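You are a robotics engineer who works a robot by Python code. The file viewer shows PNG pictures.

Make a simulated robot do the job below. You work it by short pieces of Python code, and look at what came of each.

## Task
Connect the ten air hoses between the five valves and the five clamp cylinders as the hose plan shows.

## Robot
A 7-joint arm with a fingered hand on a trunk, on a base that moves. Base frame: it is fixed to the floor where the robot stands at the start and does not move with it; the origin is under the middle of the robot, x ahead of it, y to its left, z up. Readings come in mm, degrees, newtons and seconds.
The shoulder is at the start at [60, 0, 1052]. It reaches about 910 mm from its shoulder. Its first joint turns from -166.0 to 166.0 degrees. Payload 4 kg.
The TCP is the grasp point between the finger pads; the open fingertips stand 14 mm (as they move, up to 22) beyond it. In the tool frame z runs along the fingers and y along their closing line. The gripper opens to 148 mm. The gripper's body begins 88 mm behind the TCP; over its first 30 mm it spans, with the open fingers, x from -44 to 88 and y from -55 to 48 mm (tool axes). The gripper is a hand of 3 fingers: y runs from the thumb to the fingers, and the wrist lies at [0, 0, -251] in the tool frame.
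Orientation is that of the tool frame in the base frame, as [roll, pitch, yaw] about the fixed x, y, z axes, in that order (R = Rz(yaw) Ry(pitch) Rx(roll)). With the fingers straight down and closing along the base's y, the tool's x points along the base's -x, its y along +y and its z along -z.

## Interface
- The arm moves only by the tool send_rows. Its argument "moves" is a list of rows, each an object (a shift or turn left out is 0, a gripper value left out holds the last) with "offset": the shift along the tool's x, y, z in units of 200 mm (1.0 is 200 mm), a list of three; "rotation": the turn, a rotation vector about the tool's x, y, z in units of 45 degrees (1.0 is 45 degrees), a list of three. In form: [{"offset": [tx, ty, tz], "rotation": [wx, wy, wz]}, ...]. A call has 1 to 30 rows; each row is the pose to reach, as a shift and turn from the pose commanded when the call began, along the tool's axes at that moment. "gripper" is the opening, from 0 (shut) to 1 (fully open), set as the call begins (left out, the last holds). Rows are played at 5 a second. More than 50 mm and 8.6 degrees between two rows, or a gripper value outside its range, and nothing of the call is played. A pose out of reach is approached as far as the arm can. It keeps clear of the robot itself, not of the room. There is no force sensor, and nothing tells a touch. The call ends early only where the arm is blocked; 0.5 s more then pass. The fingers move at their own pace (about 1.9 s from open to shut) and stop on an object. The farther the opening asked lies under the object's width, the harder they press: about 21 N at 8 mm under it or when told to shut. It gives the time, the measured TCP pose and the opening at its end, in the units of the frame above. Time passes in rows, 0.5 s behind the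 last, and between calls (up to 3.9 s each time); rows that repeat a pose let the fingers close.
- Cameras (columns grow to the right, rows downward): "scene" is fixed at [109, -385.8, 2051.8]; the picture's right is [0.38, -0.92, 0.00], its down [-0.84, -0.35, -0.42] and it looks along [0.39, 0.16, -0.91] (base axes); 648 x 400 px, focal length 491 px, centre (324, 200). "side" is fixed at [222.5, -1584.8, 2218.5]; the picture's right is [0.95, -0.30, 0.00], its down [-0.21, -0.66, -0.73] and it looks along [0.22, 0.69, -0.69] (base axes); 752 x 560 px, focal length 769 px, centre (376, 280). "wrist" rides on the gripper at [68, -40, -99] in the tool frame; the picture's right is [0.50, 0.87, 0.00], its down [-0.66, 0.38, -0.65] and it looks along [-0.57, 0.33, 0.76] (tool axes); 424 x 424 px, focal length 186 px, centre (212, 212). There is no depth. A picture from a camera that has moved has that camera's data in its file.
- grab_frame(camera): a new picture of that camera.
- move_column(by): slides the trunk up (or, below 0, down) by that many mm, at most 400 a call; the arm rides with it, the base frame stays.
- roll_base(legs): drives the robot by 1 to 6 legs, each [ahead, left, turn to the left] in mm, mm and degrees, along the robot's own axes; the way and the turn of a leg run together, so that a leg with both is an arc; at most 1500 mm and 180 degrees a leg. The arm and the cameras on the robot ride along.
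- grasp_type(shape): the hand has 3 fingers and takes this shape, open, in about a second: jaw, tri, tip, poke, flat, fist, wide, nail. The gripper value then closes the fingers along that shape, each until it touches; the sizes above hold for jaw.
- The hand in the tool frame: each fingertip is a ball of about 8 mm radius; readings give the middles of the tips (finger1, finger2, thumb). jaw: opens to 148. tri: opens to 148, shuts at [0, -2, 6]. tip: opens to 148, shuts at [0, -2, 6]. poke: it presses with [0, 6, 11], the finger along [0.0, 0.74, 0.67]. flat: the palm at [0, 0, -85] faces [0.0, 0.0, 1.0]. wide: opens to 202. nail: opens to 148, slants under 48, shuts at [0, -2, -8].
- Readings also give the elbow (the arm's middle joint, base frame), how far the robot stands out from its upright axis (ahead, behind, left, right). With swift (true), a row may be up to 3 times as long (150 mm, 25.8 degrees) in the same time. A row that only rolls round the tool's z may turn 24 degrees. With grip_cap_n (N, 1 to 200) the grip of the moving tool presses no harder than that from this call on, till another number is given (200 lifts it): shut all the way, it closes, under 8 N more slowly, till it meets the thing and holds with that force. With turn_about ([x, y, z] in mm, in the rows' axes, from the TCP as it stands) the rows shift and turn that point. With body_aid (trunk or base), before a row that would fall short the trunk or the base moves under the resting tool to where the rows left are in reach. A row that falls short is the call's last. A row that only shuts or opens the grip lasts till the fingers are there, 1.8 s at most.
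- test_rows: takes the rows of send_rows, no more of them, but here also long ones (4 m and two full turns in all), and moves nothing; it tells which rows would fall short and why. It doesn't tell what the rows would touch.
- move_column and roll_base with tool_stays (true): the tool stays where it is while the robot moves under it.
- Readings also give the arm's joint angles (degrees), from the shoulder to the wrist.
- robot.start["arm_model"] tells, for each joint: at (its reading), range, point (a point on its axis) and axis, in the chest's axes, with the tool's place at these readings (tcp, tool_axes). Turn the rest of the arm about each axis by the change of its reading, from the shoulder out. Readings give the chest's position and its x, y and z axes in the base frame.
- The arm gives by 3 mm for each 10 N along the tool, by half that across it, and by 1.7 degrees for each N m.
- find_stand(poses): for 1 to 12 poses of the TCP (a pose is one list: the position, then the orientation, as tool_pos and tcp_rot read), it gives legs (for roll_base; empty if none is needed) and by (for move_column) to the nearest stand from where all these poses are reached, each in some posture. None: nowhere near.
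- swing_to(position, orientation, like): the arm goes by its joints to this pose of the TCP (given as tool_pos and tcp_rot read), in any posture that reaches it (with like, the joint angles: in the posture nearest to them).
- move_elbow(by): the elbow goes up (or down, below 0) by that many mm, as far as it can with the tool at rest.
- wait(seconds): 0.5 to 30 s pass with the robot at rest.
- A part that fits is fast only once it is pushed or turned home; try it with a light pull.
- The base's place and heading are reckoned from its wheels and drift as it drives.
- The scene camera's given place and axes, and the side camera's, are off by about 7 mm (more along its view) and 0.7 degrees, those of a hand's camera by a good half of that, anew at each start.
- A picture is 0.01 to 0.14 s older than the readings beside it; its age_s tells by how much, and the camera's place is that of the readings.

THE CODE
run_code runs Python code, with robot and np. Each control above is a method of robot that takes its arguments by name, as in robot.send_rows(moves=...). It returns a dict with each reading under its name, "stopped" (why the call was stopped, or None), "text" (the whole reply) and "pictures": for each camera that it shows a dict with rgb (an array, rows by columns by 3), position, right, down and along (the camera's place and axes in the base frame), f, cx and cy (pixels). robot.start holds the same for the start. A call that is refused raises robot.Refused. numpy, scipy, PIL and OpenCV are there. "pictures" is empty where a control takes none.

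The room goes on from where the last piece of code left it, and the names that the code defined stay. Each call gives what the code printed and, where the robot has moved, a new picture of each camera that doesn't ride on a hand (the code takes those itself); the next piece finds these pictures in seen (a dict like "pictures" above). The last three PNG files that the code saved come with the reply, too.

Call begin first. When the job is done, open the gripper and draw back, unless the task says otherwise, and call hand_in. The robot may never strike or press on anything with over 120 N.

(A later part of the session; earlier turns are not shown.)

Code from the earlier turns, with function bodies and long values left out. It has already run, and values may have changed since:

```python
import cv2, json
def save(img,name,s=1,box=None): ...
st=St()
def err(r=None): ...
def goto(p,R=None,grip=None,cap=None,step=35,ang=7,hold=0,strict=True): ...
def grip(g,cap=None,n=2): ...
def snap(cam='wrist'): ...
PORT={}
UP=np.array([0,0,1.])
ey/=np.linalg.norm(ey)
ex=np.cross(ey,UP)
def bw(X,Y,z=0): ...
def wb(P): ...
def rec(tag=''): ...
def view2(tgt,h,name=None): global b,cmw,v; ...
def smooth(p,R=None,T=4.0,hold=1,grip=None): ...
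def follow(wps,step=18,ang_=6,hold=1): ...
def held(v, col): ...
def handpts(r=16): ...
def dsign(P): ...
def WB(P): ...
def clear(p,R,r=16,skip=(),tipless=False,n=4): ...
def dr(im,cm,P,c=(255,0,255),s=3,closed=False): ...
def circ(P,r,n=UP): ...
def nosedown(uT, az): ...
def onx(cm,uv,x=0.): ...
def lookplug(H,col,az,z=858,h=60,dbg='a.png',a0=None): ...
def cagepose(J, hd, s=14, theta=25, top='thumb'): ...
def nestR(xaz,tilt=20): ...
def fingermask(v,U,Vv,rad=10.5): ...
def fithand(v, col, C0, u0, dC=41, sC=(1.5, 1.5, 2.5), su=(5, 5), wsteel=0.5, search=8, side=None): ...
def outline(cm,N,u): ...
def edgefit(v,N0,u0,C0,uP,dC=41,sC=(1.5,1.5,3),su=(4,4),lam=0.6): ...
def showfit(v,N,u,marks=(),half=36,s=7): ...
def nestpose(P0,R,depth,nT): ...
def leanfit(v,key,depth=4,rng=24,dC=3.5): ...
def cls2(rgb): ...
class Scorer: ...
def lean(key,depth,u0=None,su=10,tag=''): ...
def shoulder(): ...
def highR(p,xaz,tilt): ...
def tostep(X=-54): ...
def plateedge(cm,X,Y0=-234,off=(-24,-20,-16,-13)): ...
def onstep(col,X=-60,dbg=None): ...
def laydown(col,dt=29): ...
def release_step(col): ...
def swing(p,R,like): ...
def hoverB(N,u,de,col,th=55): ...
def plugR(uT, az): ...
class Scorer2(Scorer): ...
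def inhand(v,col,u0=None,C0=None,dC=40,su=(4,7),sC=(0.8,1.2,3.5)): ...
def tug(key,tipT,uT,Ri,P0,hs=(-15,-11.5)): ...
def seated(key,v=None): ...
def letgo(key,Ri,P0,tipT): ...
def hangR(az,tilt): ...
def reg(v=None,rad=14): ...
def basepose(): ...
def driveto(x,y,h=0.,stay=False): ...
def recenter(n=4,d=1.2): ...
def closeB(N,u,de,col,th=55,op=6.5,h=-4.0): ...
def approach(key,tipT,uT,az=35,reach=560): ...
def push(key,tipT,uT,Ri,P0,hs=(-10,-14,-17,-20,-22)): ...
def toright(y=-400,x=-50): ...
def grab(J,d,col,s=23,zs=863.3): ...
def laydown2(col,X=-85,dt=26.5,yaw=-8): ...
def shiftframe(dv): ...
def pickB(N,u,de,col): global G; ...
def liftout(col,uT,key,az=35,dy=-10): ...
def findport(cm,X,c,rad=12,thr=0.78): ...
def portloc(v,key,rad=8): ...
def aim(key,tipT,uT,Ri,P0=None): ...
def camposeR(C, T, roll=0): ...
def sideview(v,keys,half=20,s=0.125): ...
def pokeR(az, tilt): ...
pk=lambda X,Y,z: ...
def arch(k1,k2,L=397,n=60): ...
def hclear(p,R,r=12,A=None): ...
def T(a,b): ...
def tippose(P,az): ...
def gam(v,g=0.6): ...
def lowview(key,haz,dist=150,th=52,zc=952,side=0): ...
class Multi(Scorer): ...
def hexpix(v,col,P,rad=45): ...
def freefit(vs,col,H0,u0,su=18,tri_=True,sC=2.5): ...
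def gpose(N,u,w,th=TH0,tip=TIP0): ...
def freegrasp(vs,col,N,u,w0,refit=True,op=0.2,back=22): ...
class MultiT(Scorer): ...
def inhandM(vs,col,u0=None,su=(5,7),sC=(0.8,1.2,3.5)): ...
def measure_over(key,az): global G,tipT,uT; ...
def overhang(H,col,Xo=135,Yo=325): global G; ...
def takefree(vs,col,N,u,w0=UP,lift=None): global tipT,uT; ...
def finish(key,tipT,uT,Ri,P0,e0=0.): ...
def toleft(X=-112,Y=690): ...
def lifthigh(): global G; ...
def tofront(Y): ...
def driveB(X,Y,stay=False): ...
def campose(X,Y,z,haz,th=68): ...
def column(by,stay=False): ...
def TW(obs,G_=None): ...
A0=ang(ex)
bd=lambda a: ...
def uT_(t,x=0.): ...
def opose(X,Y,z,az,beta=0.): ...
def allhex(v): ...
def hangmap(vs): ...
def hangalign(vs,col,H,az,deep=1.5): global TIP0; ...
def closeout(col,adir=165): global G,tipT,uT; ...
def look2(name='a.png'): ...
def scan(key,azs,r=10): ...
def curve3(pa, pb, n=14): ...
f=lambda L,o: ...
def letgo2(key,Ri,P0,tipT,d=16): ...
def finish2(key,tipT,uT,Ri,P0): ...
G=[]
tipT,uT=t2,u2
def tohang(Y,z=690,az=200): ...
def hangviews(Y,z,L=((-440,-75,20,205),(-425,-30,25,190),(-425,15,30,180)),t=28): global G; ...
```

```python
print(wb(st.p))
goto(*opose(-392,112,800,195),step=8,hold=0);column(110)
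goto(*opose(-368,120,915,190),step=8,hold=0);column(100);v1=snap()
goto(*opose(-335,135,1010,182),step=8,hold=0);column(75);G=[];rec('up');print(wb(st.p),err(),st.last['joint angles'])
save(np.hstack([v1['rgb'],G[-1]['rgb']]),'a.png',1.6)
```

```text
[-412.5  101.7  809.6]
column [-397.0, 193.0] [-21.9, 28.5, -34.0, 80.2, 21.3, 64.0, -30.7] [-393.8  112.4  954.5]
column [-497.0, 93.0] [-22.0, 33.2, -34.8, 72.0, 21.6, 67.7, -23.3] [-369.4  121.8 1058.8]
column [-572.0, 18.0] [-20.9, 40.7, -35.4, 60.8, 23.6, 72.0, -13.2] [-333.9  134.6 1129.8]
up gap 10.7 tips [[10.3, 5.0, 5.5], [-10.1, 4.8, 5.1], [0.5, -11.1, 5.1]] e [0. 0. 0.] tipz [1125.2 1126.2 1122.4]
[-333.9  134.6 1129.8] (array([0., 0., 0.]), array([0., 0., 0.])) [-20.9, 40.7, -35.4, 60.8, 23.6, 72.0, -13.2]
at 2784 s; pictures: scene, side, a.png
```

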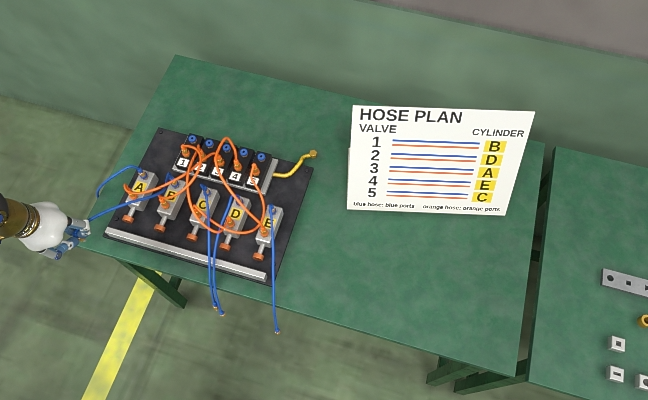

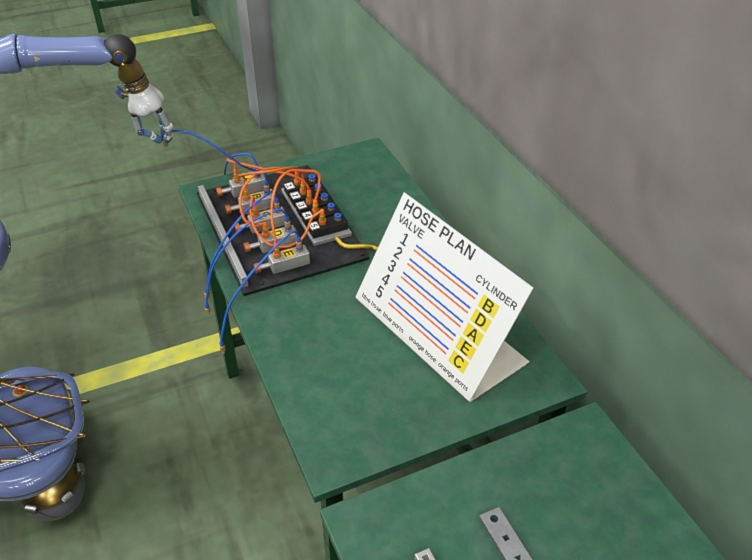

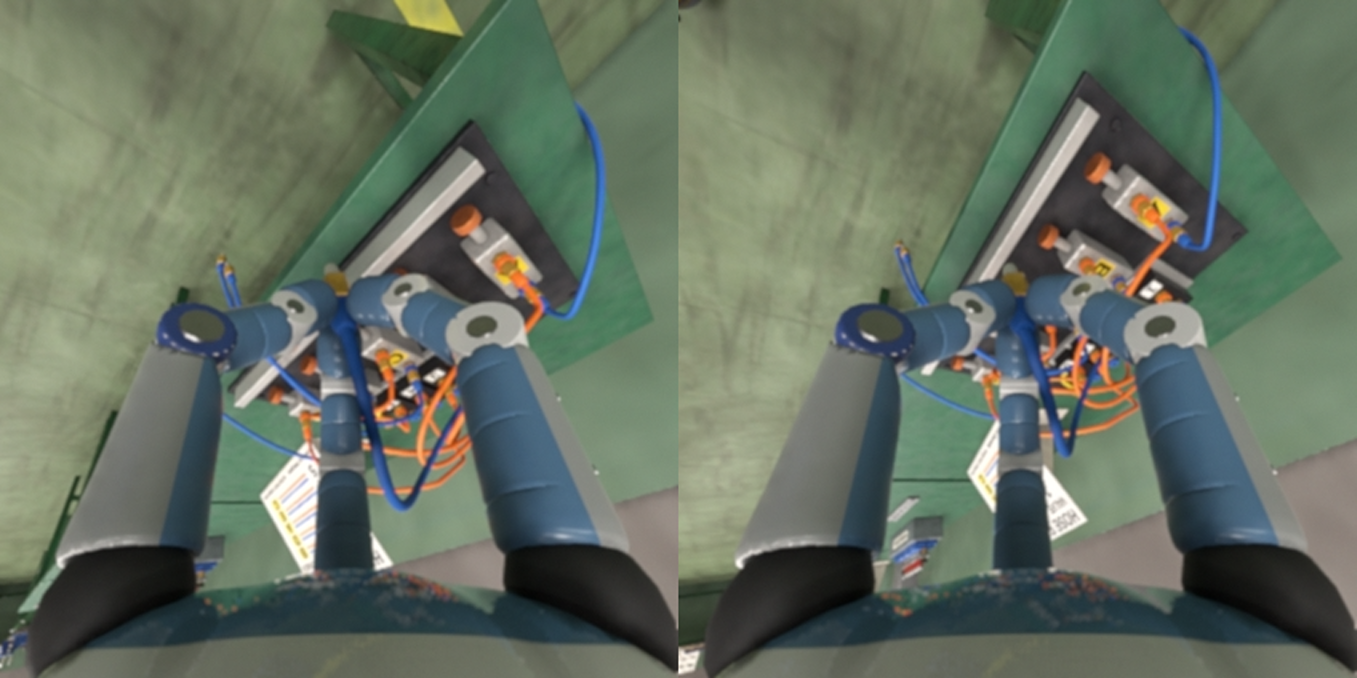

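```python
driveB(-880,160,stay=True)
follow([opose(-285,190,1095,158),opose(-210,215,1100,128)],step=12,ang_=4,hold=1);v1=snap();print(wb(st.p),err(),st.last['joint angles'],st.last['finger_gap'])
driveB(-690,170,stay=True)
follow([opose(-140,205,1100,100)],step=12,ang_=4,hold=1)
driveB(-582,140,stay=True);v2=snap();print(wb(st.p),err(),st.last['joint angles'],st.last['finger_gap'])
save(np.hstack([v1['rgb'],v2['rgb']]),'a.png',1.6)
```

```text
base [-313.4, 147.4, 6.4]
[-210.8  216.5 1144.6] (array([-0.1,  0.4,  0.3]), array([-0.1,  0. , -0. ])) [-26.4, 51.3, -43.4, 40.9, 21.7, 89.1, 50.0] 10.7
base [-129.9, 177.6, 6.5]
base [-12.8, 169.7, 6.5]
[-140.   206.3 1144.6] (array([0., 0., 0.]), array([0., 0., 0.])) [-75.2, 15.1, -66.0, 102.4, 1.3, 72.9, 88.5] 10.7
at 2801 s; pictures: scene, side, a.png
```

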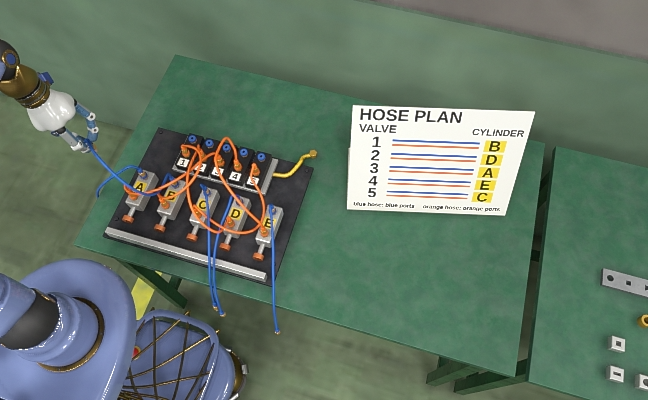

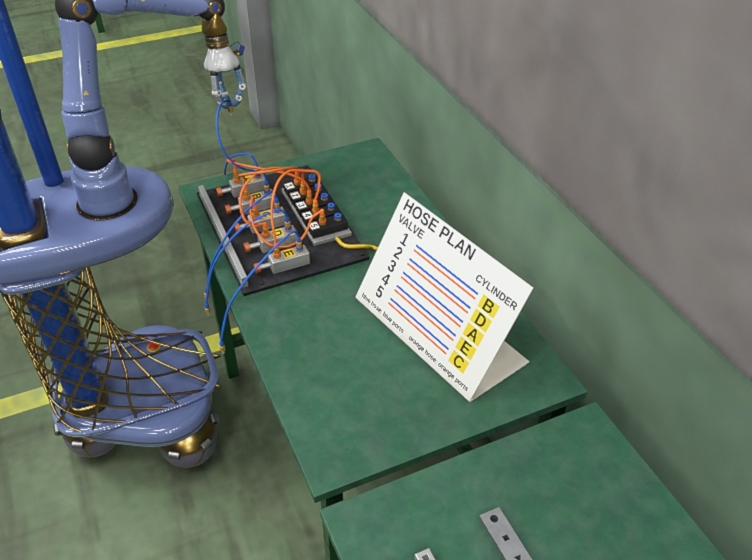

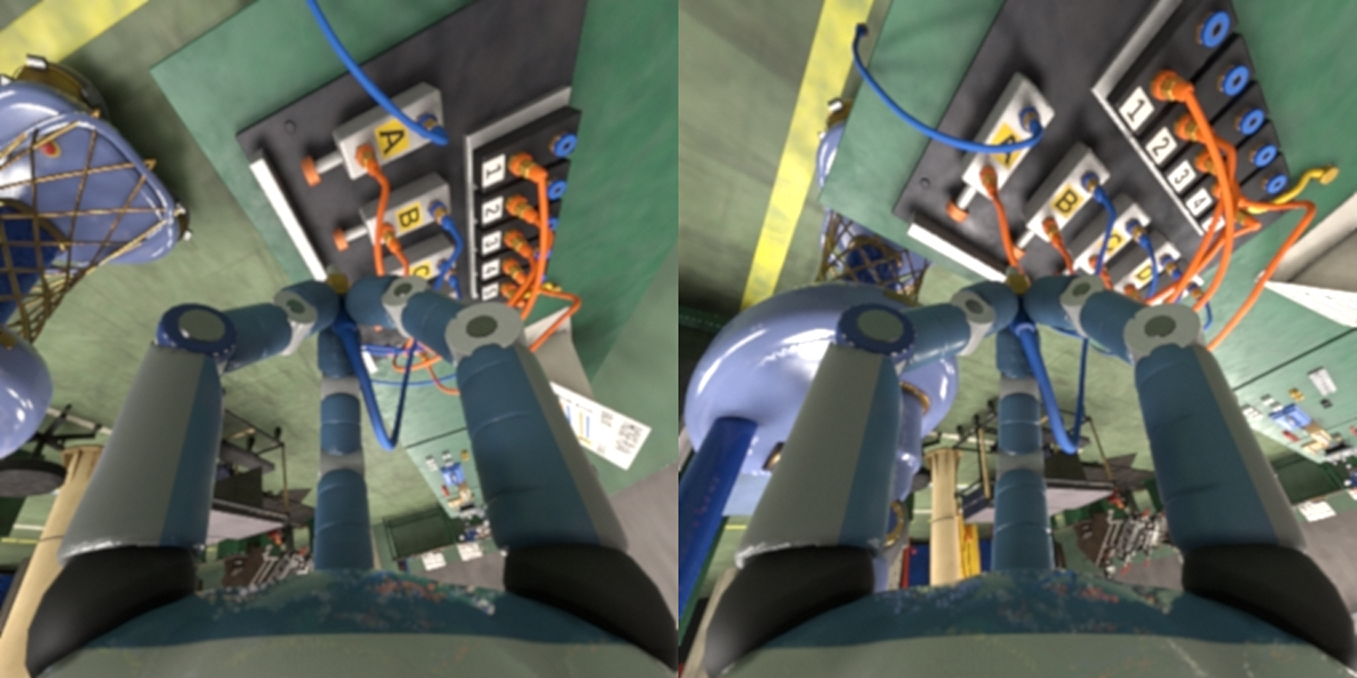

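```python
follow([opose(-60,180,1085,78),opose(10,145,1040,60),opose(42,112,985,52)],step=10,ang_=4,hold=1);print(wb(st.p),err(),st.last['joint angles'],st.last['finger_gap'])
recenter();reg(rad=24)
key='1b';az=50+A0
goto(*tippose(PORT[key]+UP*34,az),step=8,hold=1)
uT=uT_(8)
t2,u2,im=measure_over(key,az);print(tipT,uT,t2,u2);save(im,'b.png');save(G[-1]['rgb'],'a.png',2)
```

```text
[  43.2  113.1 1029.6] (array([ 0.8, -1. ,  0. ]), array([ 0.1,  0.1, -0.1])) [-24.3, 59.1, -53.6, 55.5, 32.9, 88.8, 110.3] 10.7
recenter [0.7 0.  0.8] [0.1, -0.07, -0.11]
reg n 5 [-1.9  2.7  0.1] [-0.01, 0.0, 0.23] T -0.75 [-12.3  29.4   0. ]
mean err [-0.6 -0.3 -1.3]
inhand tip [ 1.3 -4.7 42.6] u [0.04, -0.12, 0.99] x [-0.3 -2.   2.2  2.4  1.1] score 49
[ 1.1 -8.2 43.8] [ 0.  -0.1  1. ] [ 1.3 -4.7 42.6] [ 0.  -0.1  1. ]
at 2815 s; pictures: scene, side, b.png, a.png
```

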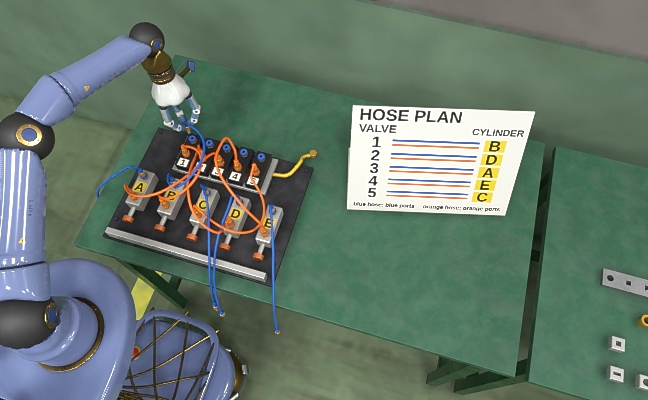

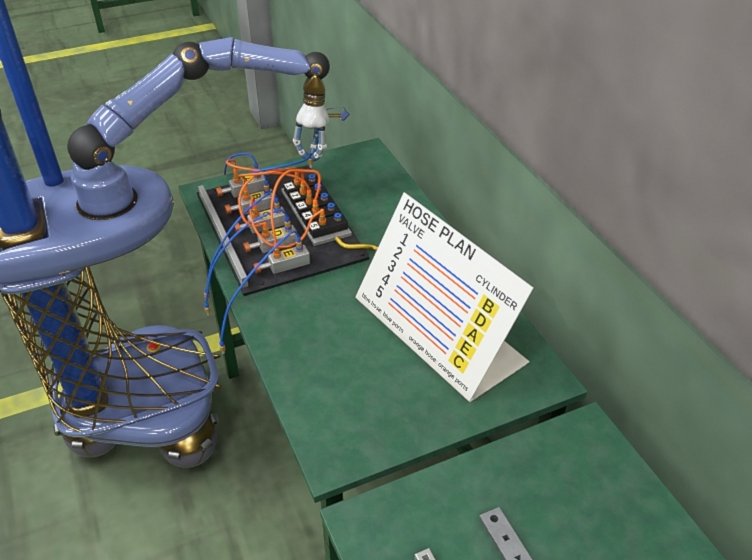

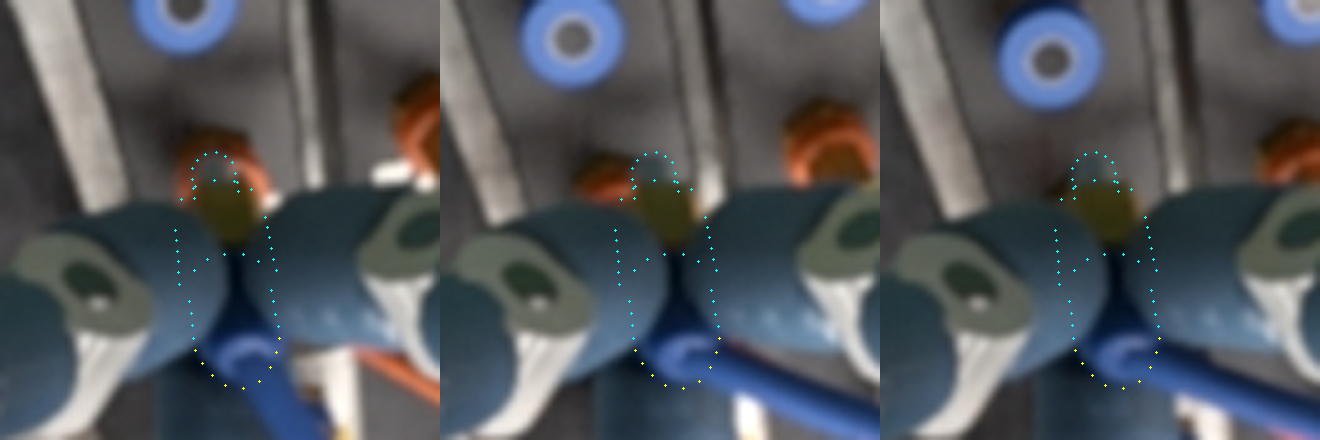

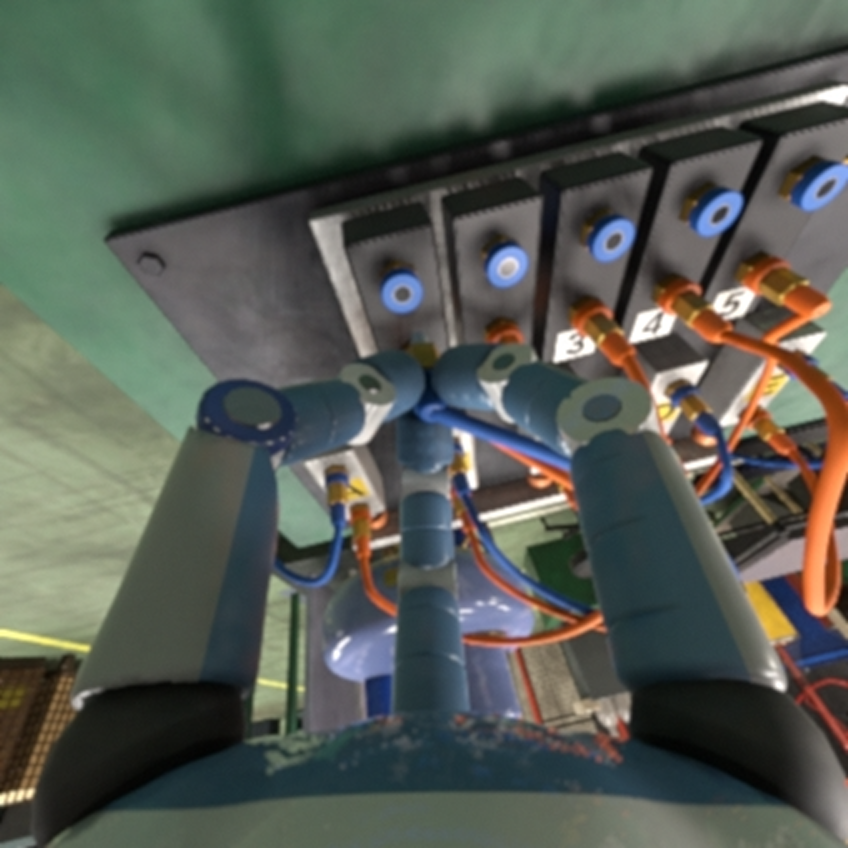

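```python
tipT,uT=t2,u2;Ri=plugR(uT,az);vs=[]
for dv in (UP*14+ex*3,UP*12+ex*10+ey*3,UP*16+ex*20,UP*12+ex*2-ey*4):
    goto(PORT[key]+dv-Ri@tipT,Ri,step=5,hold=2);vs.append(snap())
ims=[]
for u0,g_ in ((uT,0.7),(np.array([-0.05,-0.04,1.0]),0.7)):
    t2,u2,im=inhandM([gam(g,g_) for g in vs],'b',u0=u0/np.linalg.norm(u0),su=(6,6),sC=(1.2,1.5,5));ims.append(im)
save(np.vstack(ims),'c.png',1);print(st.last['fingertips'])
```

```text
inhand tip [-0.4 -3.1 45.2] u [0.0, -0.13, 0.99] x [-0.7  0.2  4.5 -2.4 -0.7] score 41
inhand tip [-0.7 -3.  45.8] u [0.0, -0.13, 0.99] x [-0.6  0.1  5.1  3.1 -5.3] score 41
[[10.3, 5.0, 5.5], [-10.1, 4.8, 5.1], [-0.1, -10.6, 3.9]]
at 2820 s; pictures: scene, side, c.png
```

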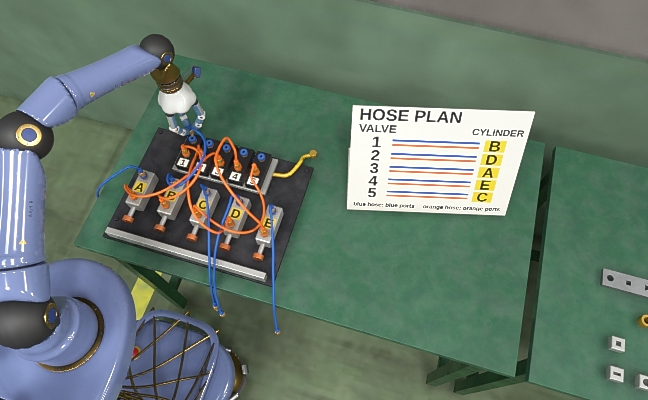

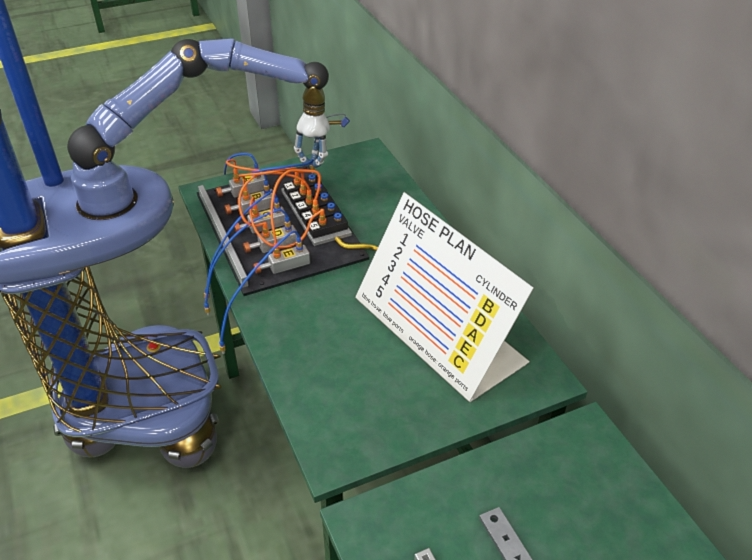

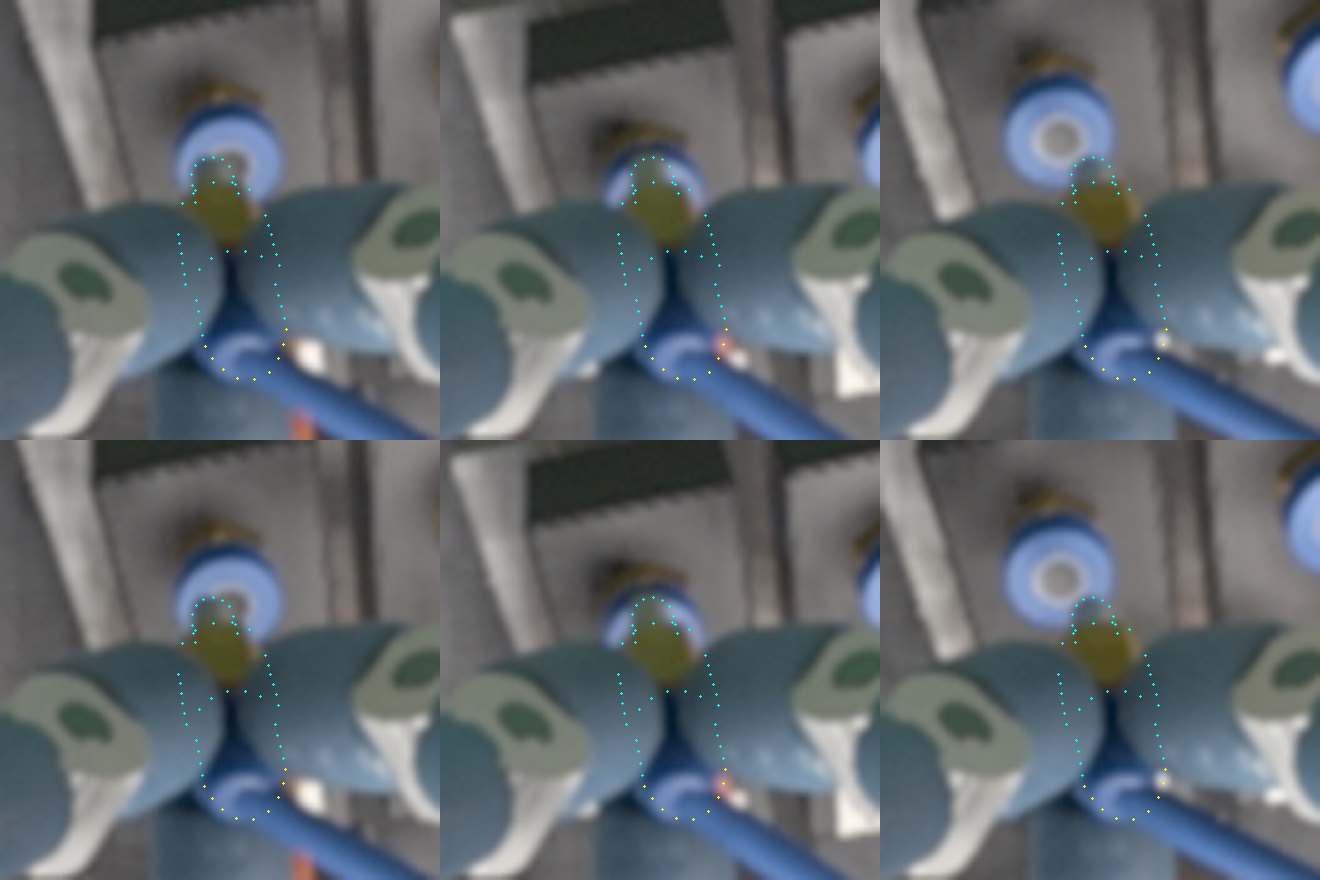

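```python
tipT=np.array([-0.4,-3.1,45.0]);uT=np.array([0,-0.10,1.]);uT/=np.linalg.norm(uT);Ri=plugR(uT,az)
goto(PORT[key]+UP*26-Ri@tipT,Ri,step=5,hold=2);G=[snap()]
P0,ims=aim(key,tipT,uT,Ri);save(np.hstack(ims),'b.png');print(err())
```

```text
+3 gap 10.7 tips [[10.3, 5.0, 5.5], [-10.1, 4.8, 5.1], [-0.1, -10.6, 3.9]] e [-0.7 -0.3  1.2] tipz [960.3 960.6 960.2]
port [ 0.1 -0.2 -1.4] [ 0.1 -0.1 -0.2] 3
-2 gap 10.7 tips [[10.3, 5.0, 5.5], [-10.1, 4.8, 5.1], [-0.1, -10.6, 3.9]] e [-1.1  0.1  2.1] tipz [955.6 955.9 955.5]
-6 gap 10.7 tips [[10.3, 5.0, 5.5], [-10.1, 4.8, 5.1], [0.4, -10.6, 4.3]] e [-0.7  0.8  2.1] tipz [951.6 951.9 951.1]
(array([-0.7,  0.8,  2.1]), array([-0.2,  0.2,  0. ]))
at 2826 s; pictures: scene, side, b.png
```

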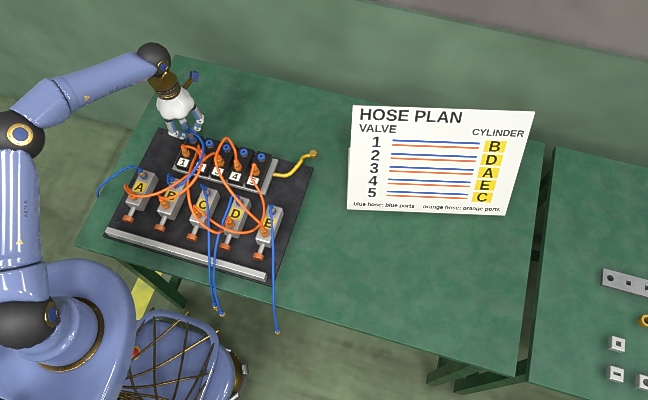

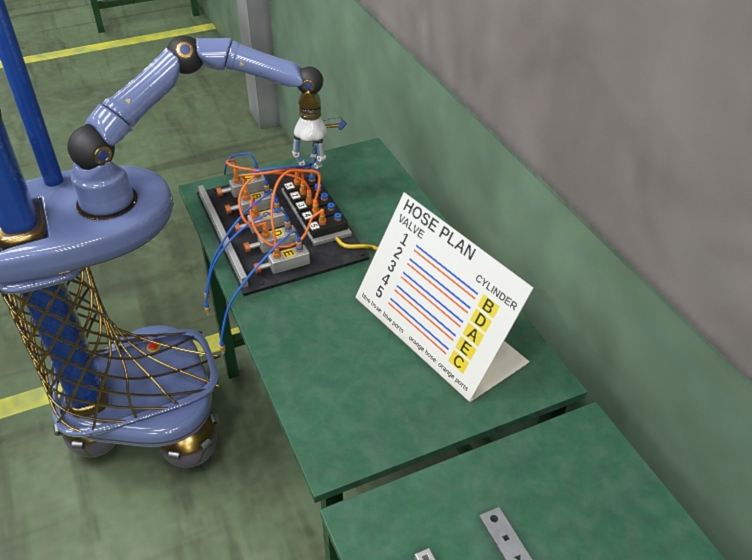

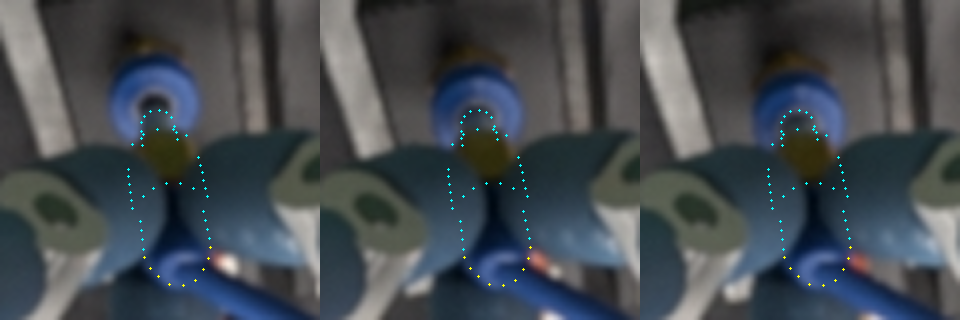

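```python
ims,D=push(key,tipT,uT,Ri,P0,hs=(-10,-14,-17,-20,-22,-24,-26,-28))
save(np.hstack([cv2.resize(i,(180,180)) for i in ims]),'a.png',1.0)
```

```text
high force
cmd,lag,depth [(-10, np.float64(2.1), np.float64(7.9)), (-14, np.float64(3.8), np.float64(10.2)), (-17, np.float64(5.2), np.float64(11.8)), (-20, np.float64(5.9), np.float64(14.1)), (-22, np.float64(5.4), np.float64(16.6)), (-24, np.float64(7.1), np.float64(16.9)), (-26, np.float64(6.9), np.float64(19.1)), (-28, np.float64(9.3), np.float64(18.7))] gap 11.4
at 2833 s; pictures: scene, side, a.png
```

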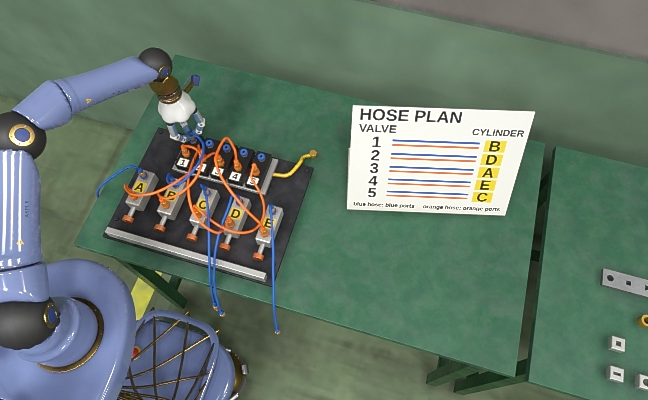

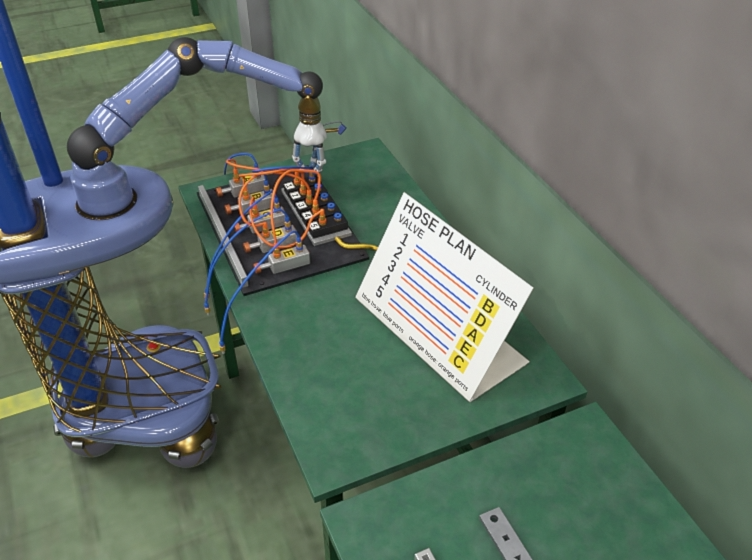

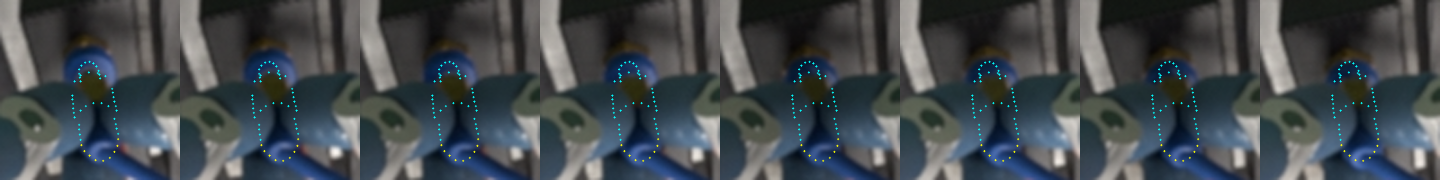

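```python
ims2=tug(key,tipT,uT,Ri,P0,hs=(-21,-17,-15))
save(np.hstack(ims2),'a.png',1.0)
```

```text
-21 gap 11.3 tips [[9.2, 5.3, 4.5], [-9.7, 5.0, 5.5], [0.5, -9.1, 4.0]] e [ 0.  -0.7  2.6] tipz [938.1 937.  937.1]
-17 gap 11.3 tips [[9.5, 5.2, 5.7], [-9.7, 5.0, 5.5], [0.4, -9.6, 4.0]] e [-0.9  0.2  1. ] tipz [939.3 939.4 939.5]
-15 gap 11.3 tips [[9.5, 5.2, 5.7], [-9.7, 5.0, 5.5], [0.4, -9.6, 4.0]] e [-0.7  0.3 -0.5] tipz [939.8 939.9 940. ]
at 2836 s; pictures: scene, side, a.png
```

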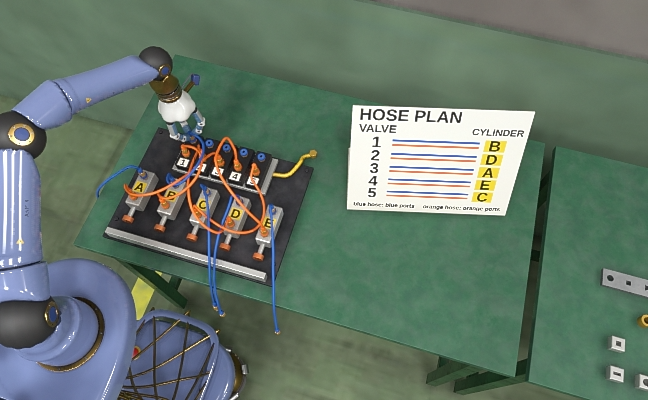

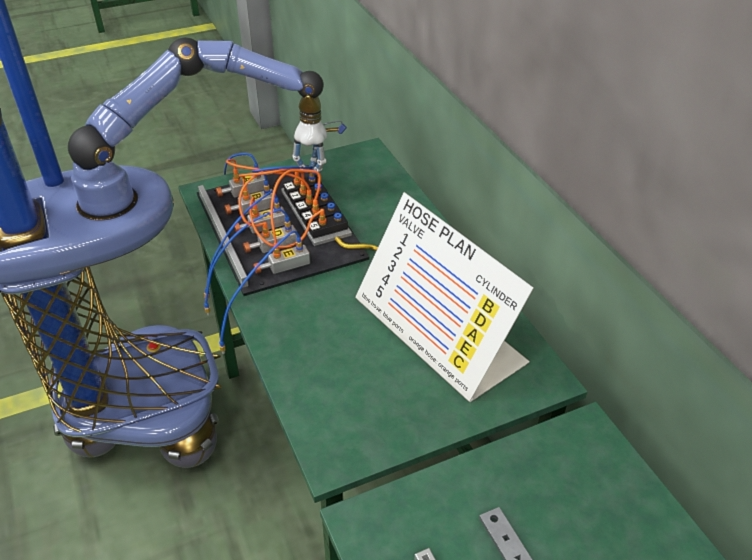

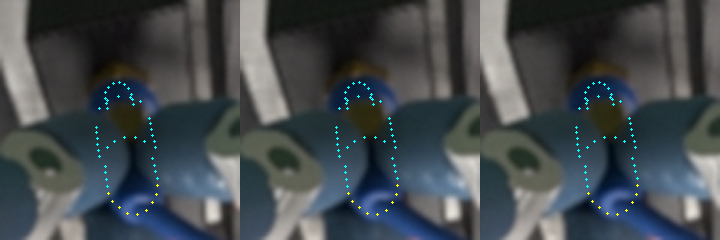

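```python
ims2=tug(key,tipT,uT,Ri,P0,hs=(-13,-11.5))
save(np.hstack(ims2),'a.png',1.5)
```

```text
-13 gap 11.5 tips [[10.2, 4.6, 4.7], [-9.7, 5.0, 5.5], [0.4, -9.6, 4.0]] e [ 0.   0.  -1.4] tipz [941.8 941.  941.1]
-11.5 gap 11.5 tips [[10.2, 4.6, 4.7], [-9.7, 5.0, 5.5], [0.4, -9.6, 4.0]] e [ 0.2 -0.4 -2.1] tipz [942.6 941.8 941.9]
at 2837 s; pictures: scene, side, a.png
```

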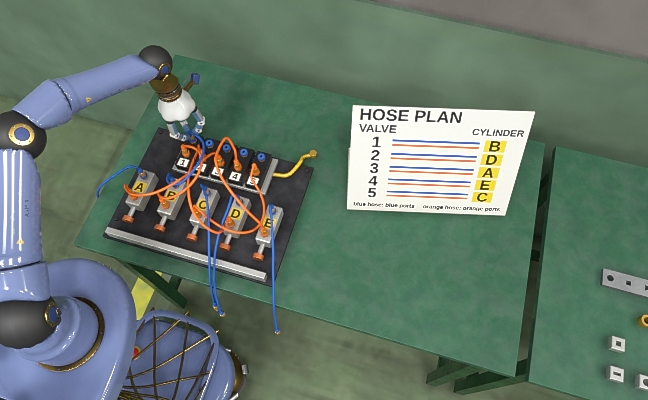

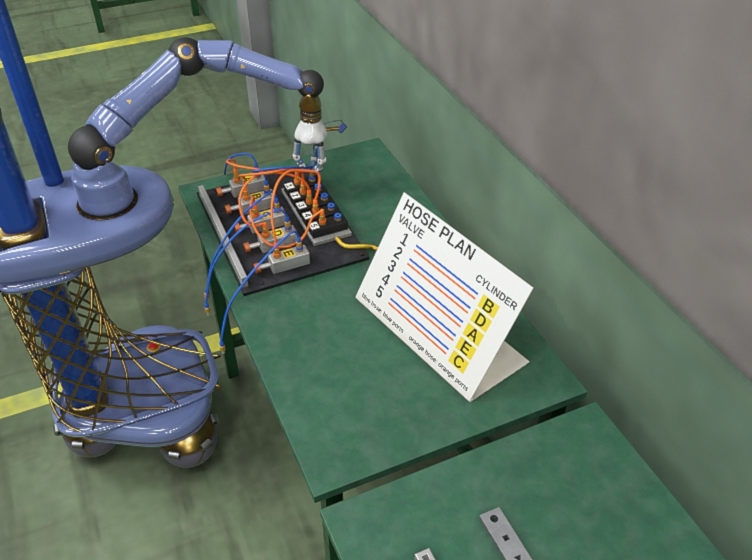

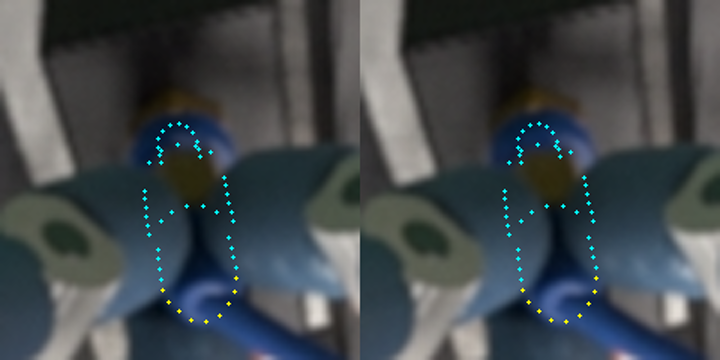

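```python
ims,D=push(key,tipT,uT,Ri,P0,hs=(-16,-20,-24,-27))
im=letgo2(key,Ri,P0,tipT,17);save(im,'b.png')
grip(0.25,n=2);goto(st.p+UP*40+ey*12,Ri,step=10,hold=1);v1=snap();save(v1['rgb'],'a.png',2);print(wb(st.p),st.last['joint angles'])
```

```text
high force
cmd,lag,depth [(-16, np.float64(1.6), np.float64(14.4)), (-20, np.float64(4.9), np.float64(15.1)), (-24, np.float64(6.8), np.float64(17.2)), (-27, np.float64(8.6), np.float64(18.4))] gap 11.5
seated depth 14.4 score 44 3
[  56.3  124.5 1029.1] [-25.1, 56.5, -53.1, 59.8, 36.9, 83.1, 110.4]
at 2849 s; pictures: scene, side, c.png, b.png, a.png
```

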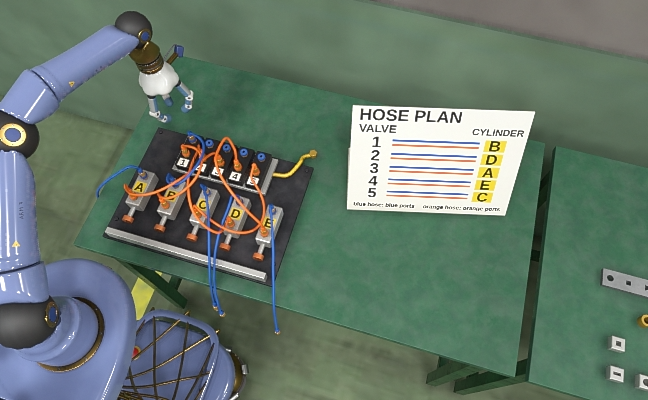

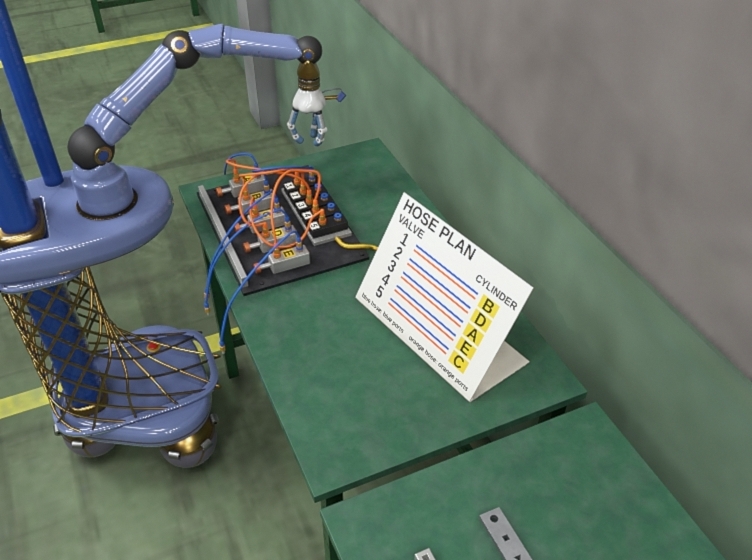

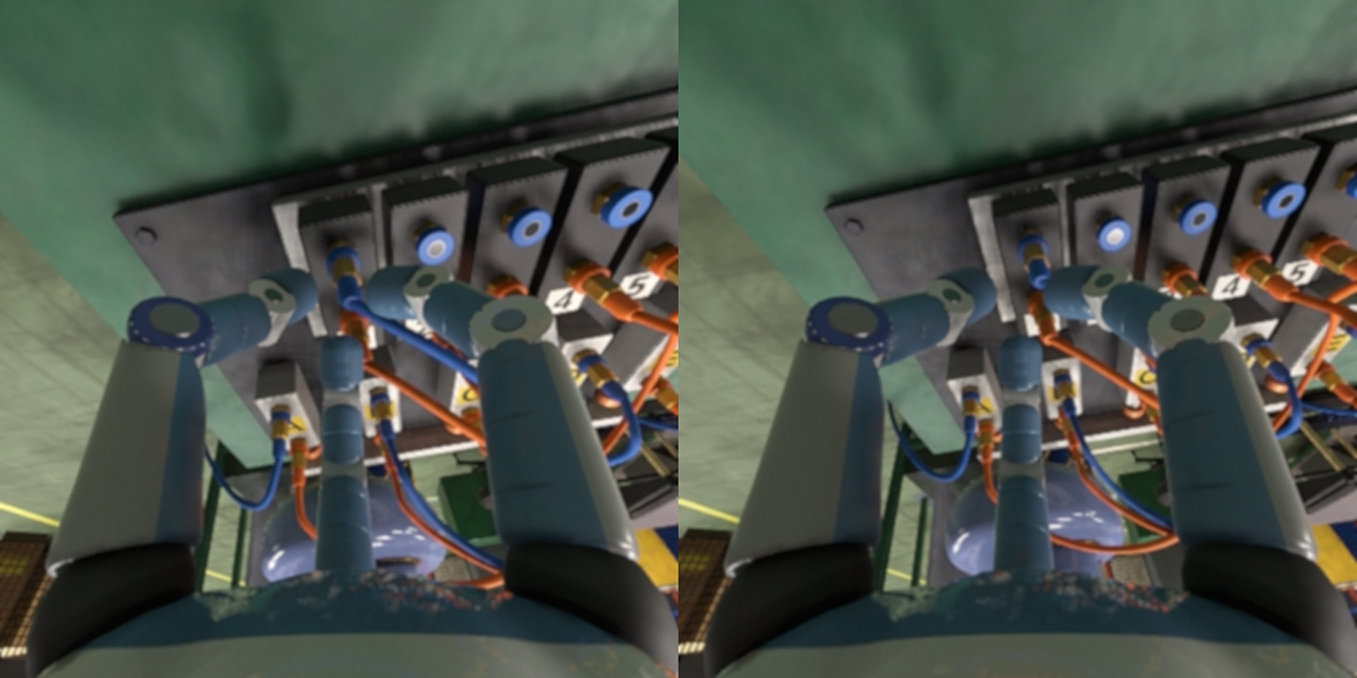

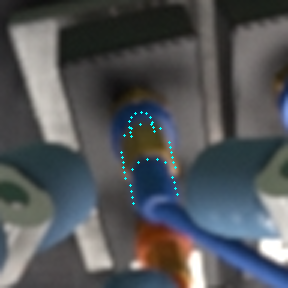

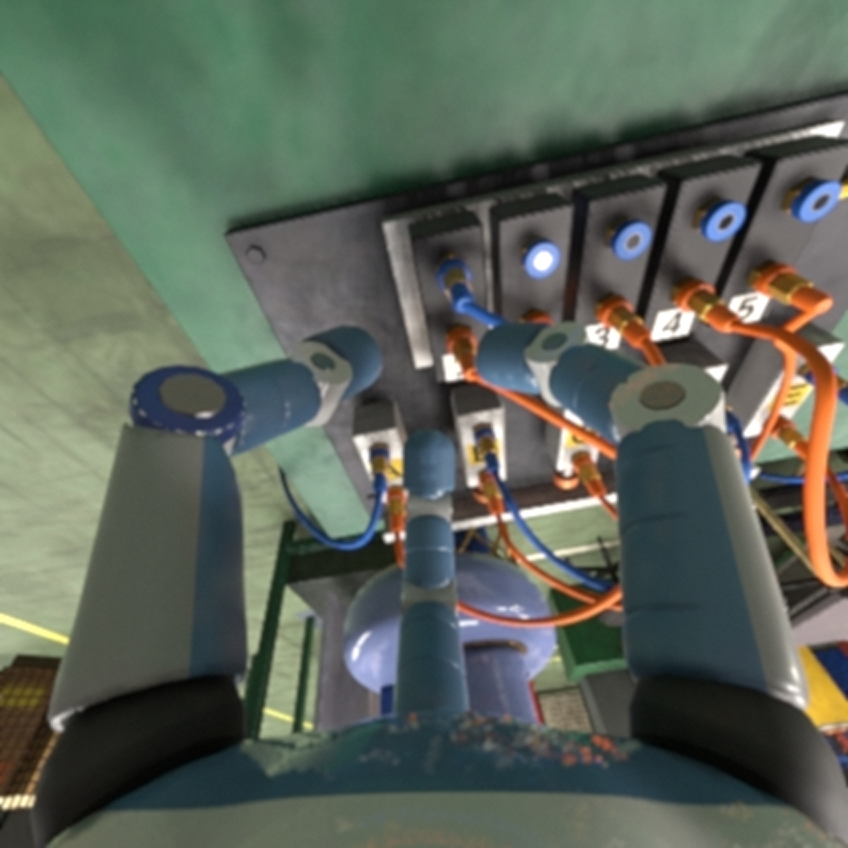

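```python
follow([(bw(10,120,1150),hangR(A0+70,10))],step=15,hold=0)
tohang(-95,730);hangviews(-103,714,L=((-415,40,15,188),(-412,-25,65,190),(-405,-62,50,200)));hangmap(G)
```

```text
base [-415.8, -120.2, 5.4]
column [-270.0, 320.0] [-19.0, 16.7, -29.2, 118.5, 41.3, 30.9, -62.2] [-479.5 -115.7  730.2]
recenter [-0.6  0.2 -1.4] [0.02, -0.04, 0.0]
v gap 29.2 tips [[20.2, 11.4, 6.2], [-19.9, 10.6, 5.9], [-0.5, -21.7, 6.2]] e [ 1.5 -0.1  1.2] tipz [730.2 730.  714.5]
v gap 29.2 tips [[20.2, 11.4, 6.2], [-19.9, 10.6, 5.9], [-0.5, -21.7, 6.2]] e [-1.3 -0.   0.2] tipz [779.2 779.  763.5]
v gap 29.2 tips [[20.2, 11.4, 6.2], [-19.9, 10.6, 5.9], [-0.5, -21.7, 6.2]] e [ 0.7 -0.2 -1.2] tipz [762.7 762.6 747.1]
[-10.4, 25.4, -29.0, 100.2, 44.7, 41.8, -65.8]
('b', [-345.0, -265.0, 718.0], 0.7, (1, 2))
('b', [-351.0, -262.0, 721.0], 1.3, (0, 2))
('b', [-352.0, -258.0, 722.0], 1.2, (0, 1))
('b', [-344.0, -100.0, 711.0], 0.3, (0, 2))
('b', [-344.0, -100.0, 709.0], 0.7, (1, 2))
('b', [-347.0, -99.0, 712.0], 0.6, (0, 1))
('b', [-341.0, -87.0, 753.0], 0.9, (0, 2))
('b', [-347.0, -83.0, 755.0], 1.0, (0, 1))
('b', [-332.0, -83.0, 748.0], 1.5, (1, 2))
at 2871 s; pictures: scene, side, a.png
```

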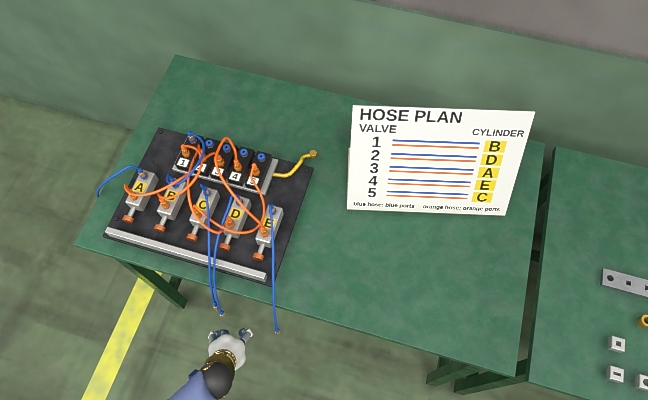

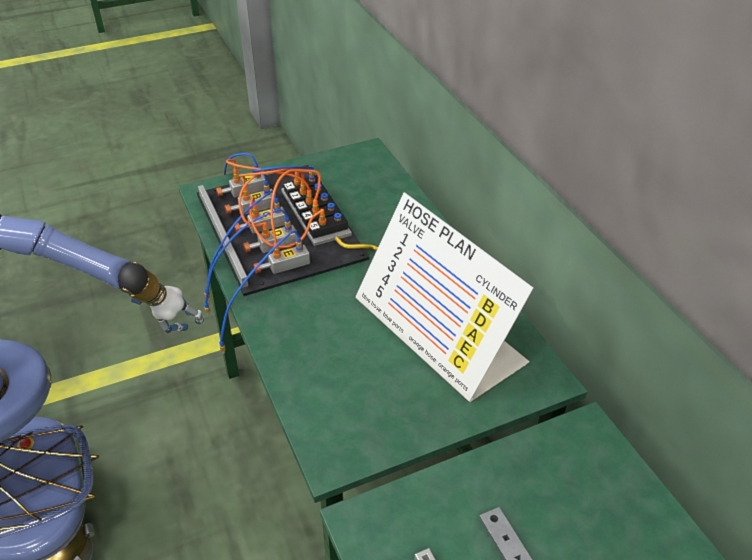

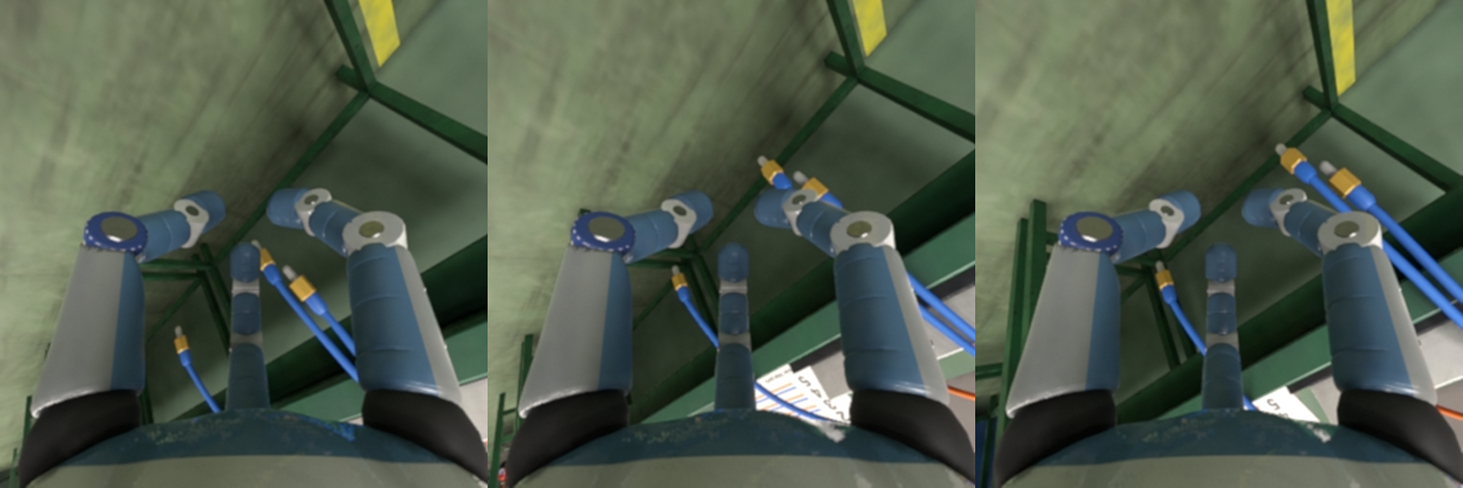

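```python
N,u=hangalign(G[:3],'b',bw(-344.5,-100,711),202,deep=2.5);print(st.last['joint angles'])
```

```text
free tip [-347.3 -100.   692.1] az 160.4 dip 88.2 x [-2.1 -0.6  4.1  1.7  0.6] score 204
[-350.3 -102.1  726.2] [('bench', 8.0), ('plate', 53.4)]
near gap 29.2 tips [[20.2, 11.4, 6.2], [-19.9, 10.6, 5.9], [-0.5, -21.7, 6.2]] e [-2.5  1.2  0. ] tipz [728.  726.8 710. ]
free tip [-347.7 -100.5  692.8] az 166.3 dip 87.6 x [-0.1 -0.5  0.8  0.7 -0. ] score 255
at gap 29.2 tips [[20.2, 11.4, 6.2], [-19.9, 10.6, 5.9], [-0.5, -21.7, 6.2]] e [-2.3 -0.7 -0.9] tipz [727.3 726.1 709.5]
at [  0.2 -13.4  31.5] [-0.0, -0.53, 0.85] [ 0.2  1.1  0.3 -0.   1.3] 81
at2 gap 29.2 tips [[20.2, 11.4, 6.2], [-19.9, 10.6, 5.9], [-0.5, -21.7, 6.2]] e [-0.6 -0.4  0.2] tipz [728.6 727.6 710.9]
[-10.9, 33.5, -22.4, 94.3, 51.2, 36.7, -66.1]
at 2877 s; pictures: scene, side, b.png, c.png, a.png
```

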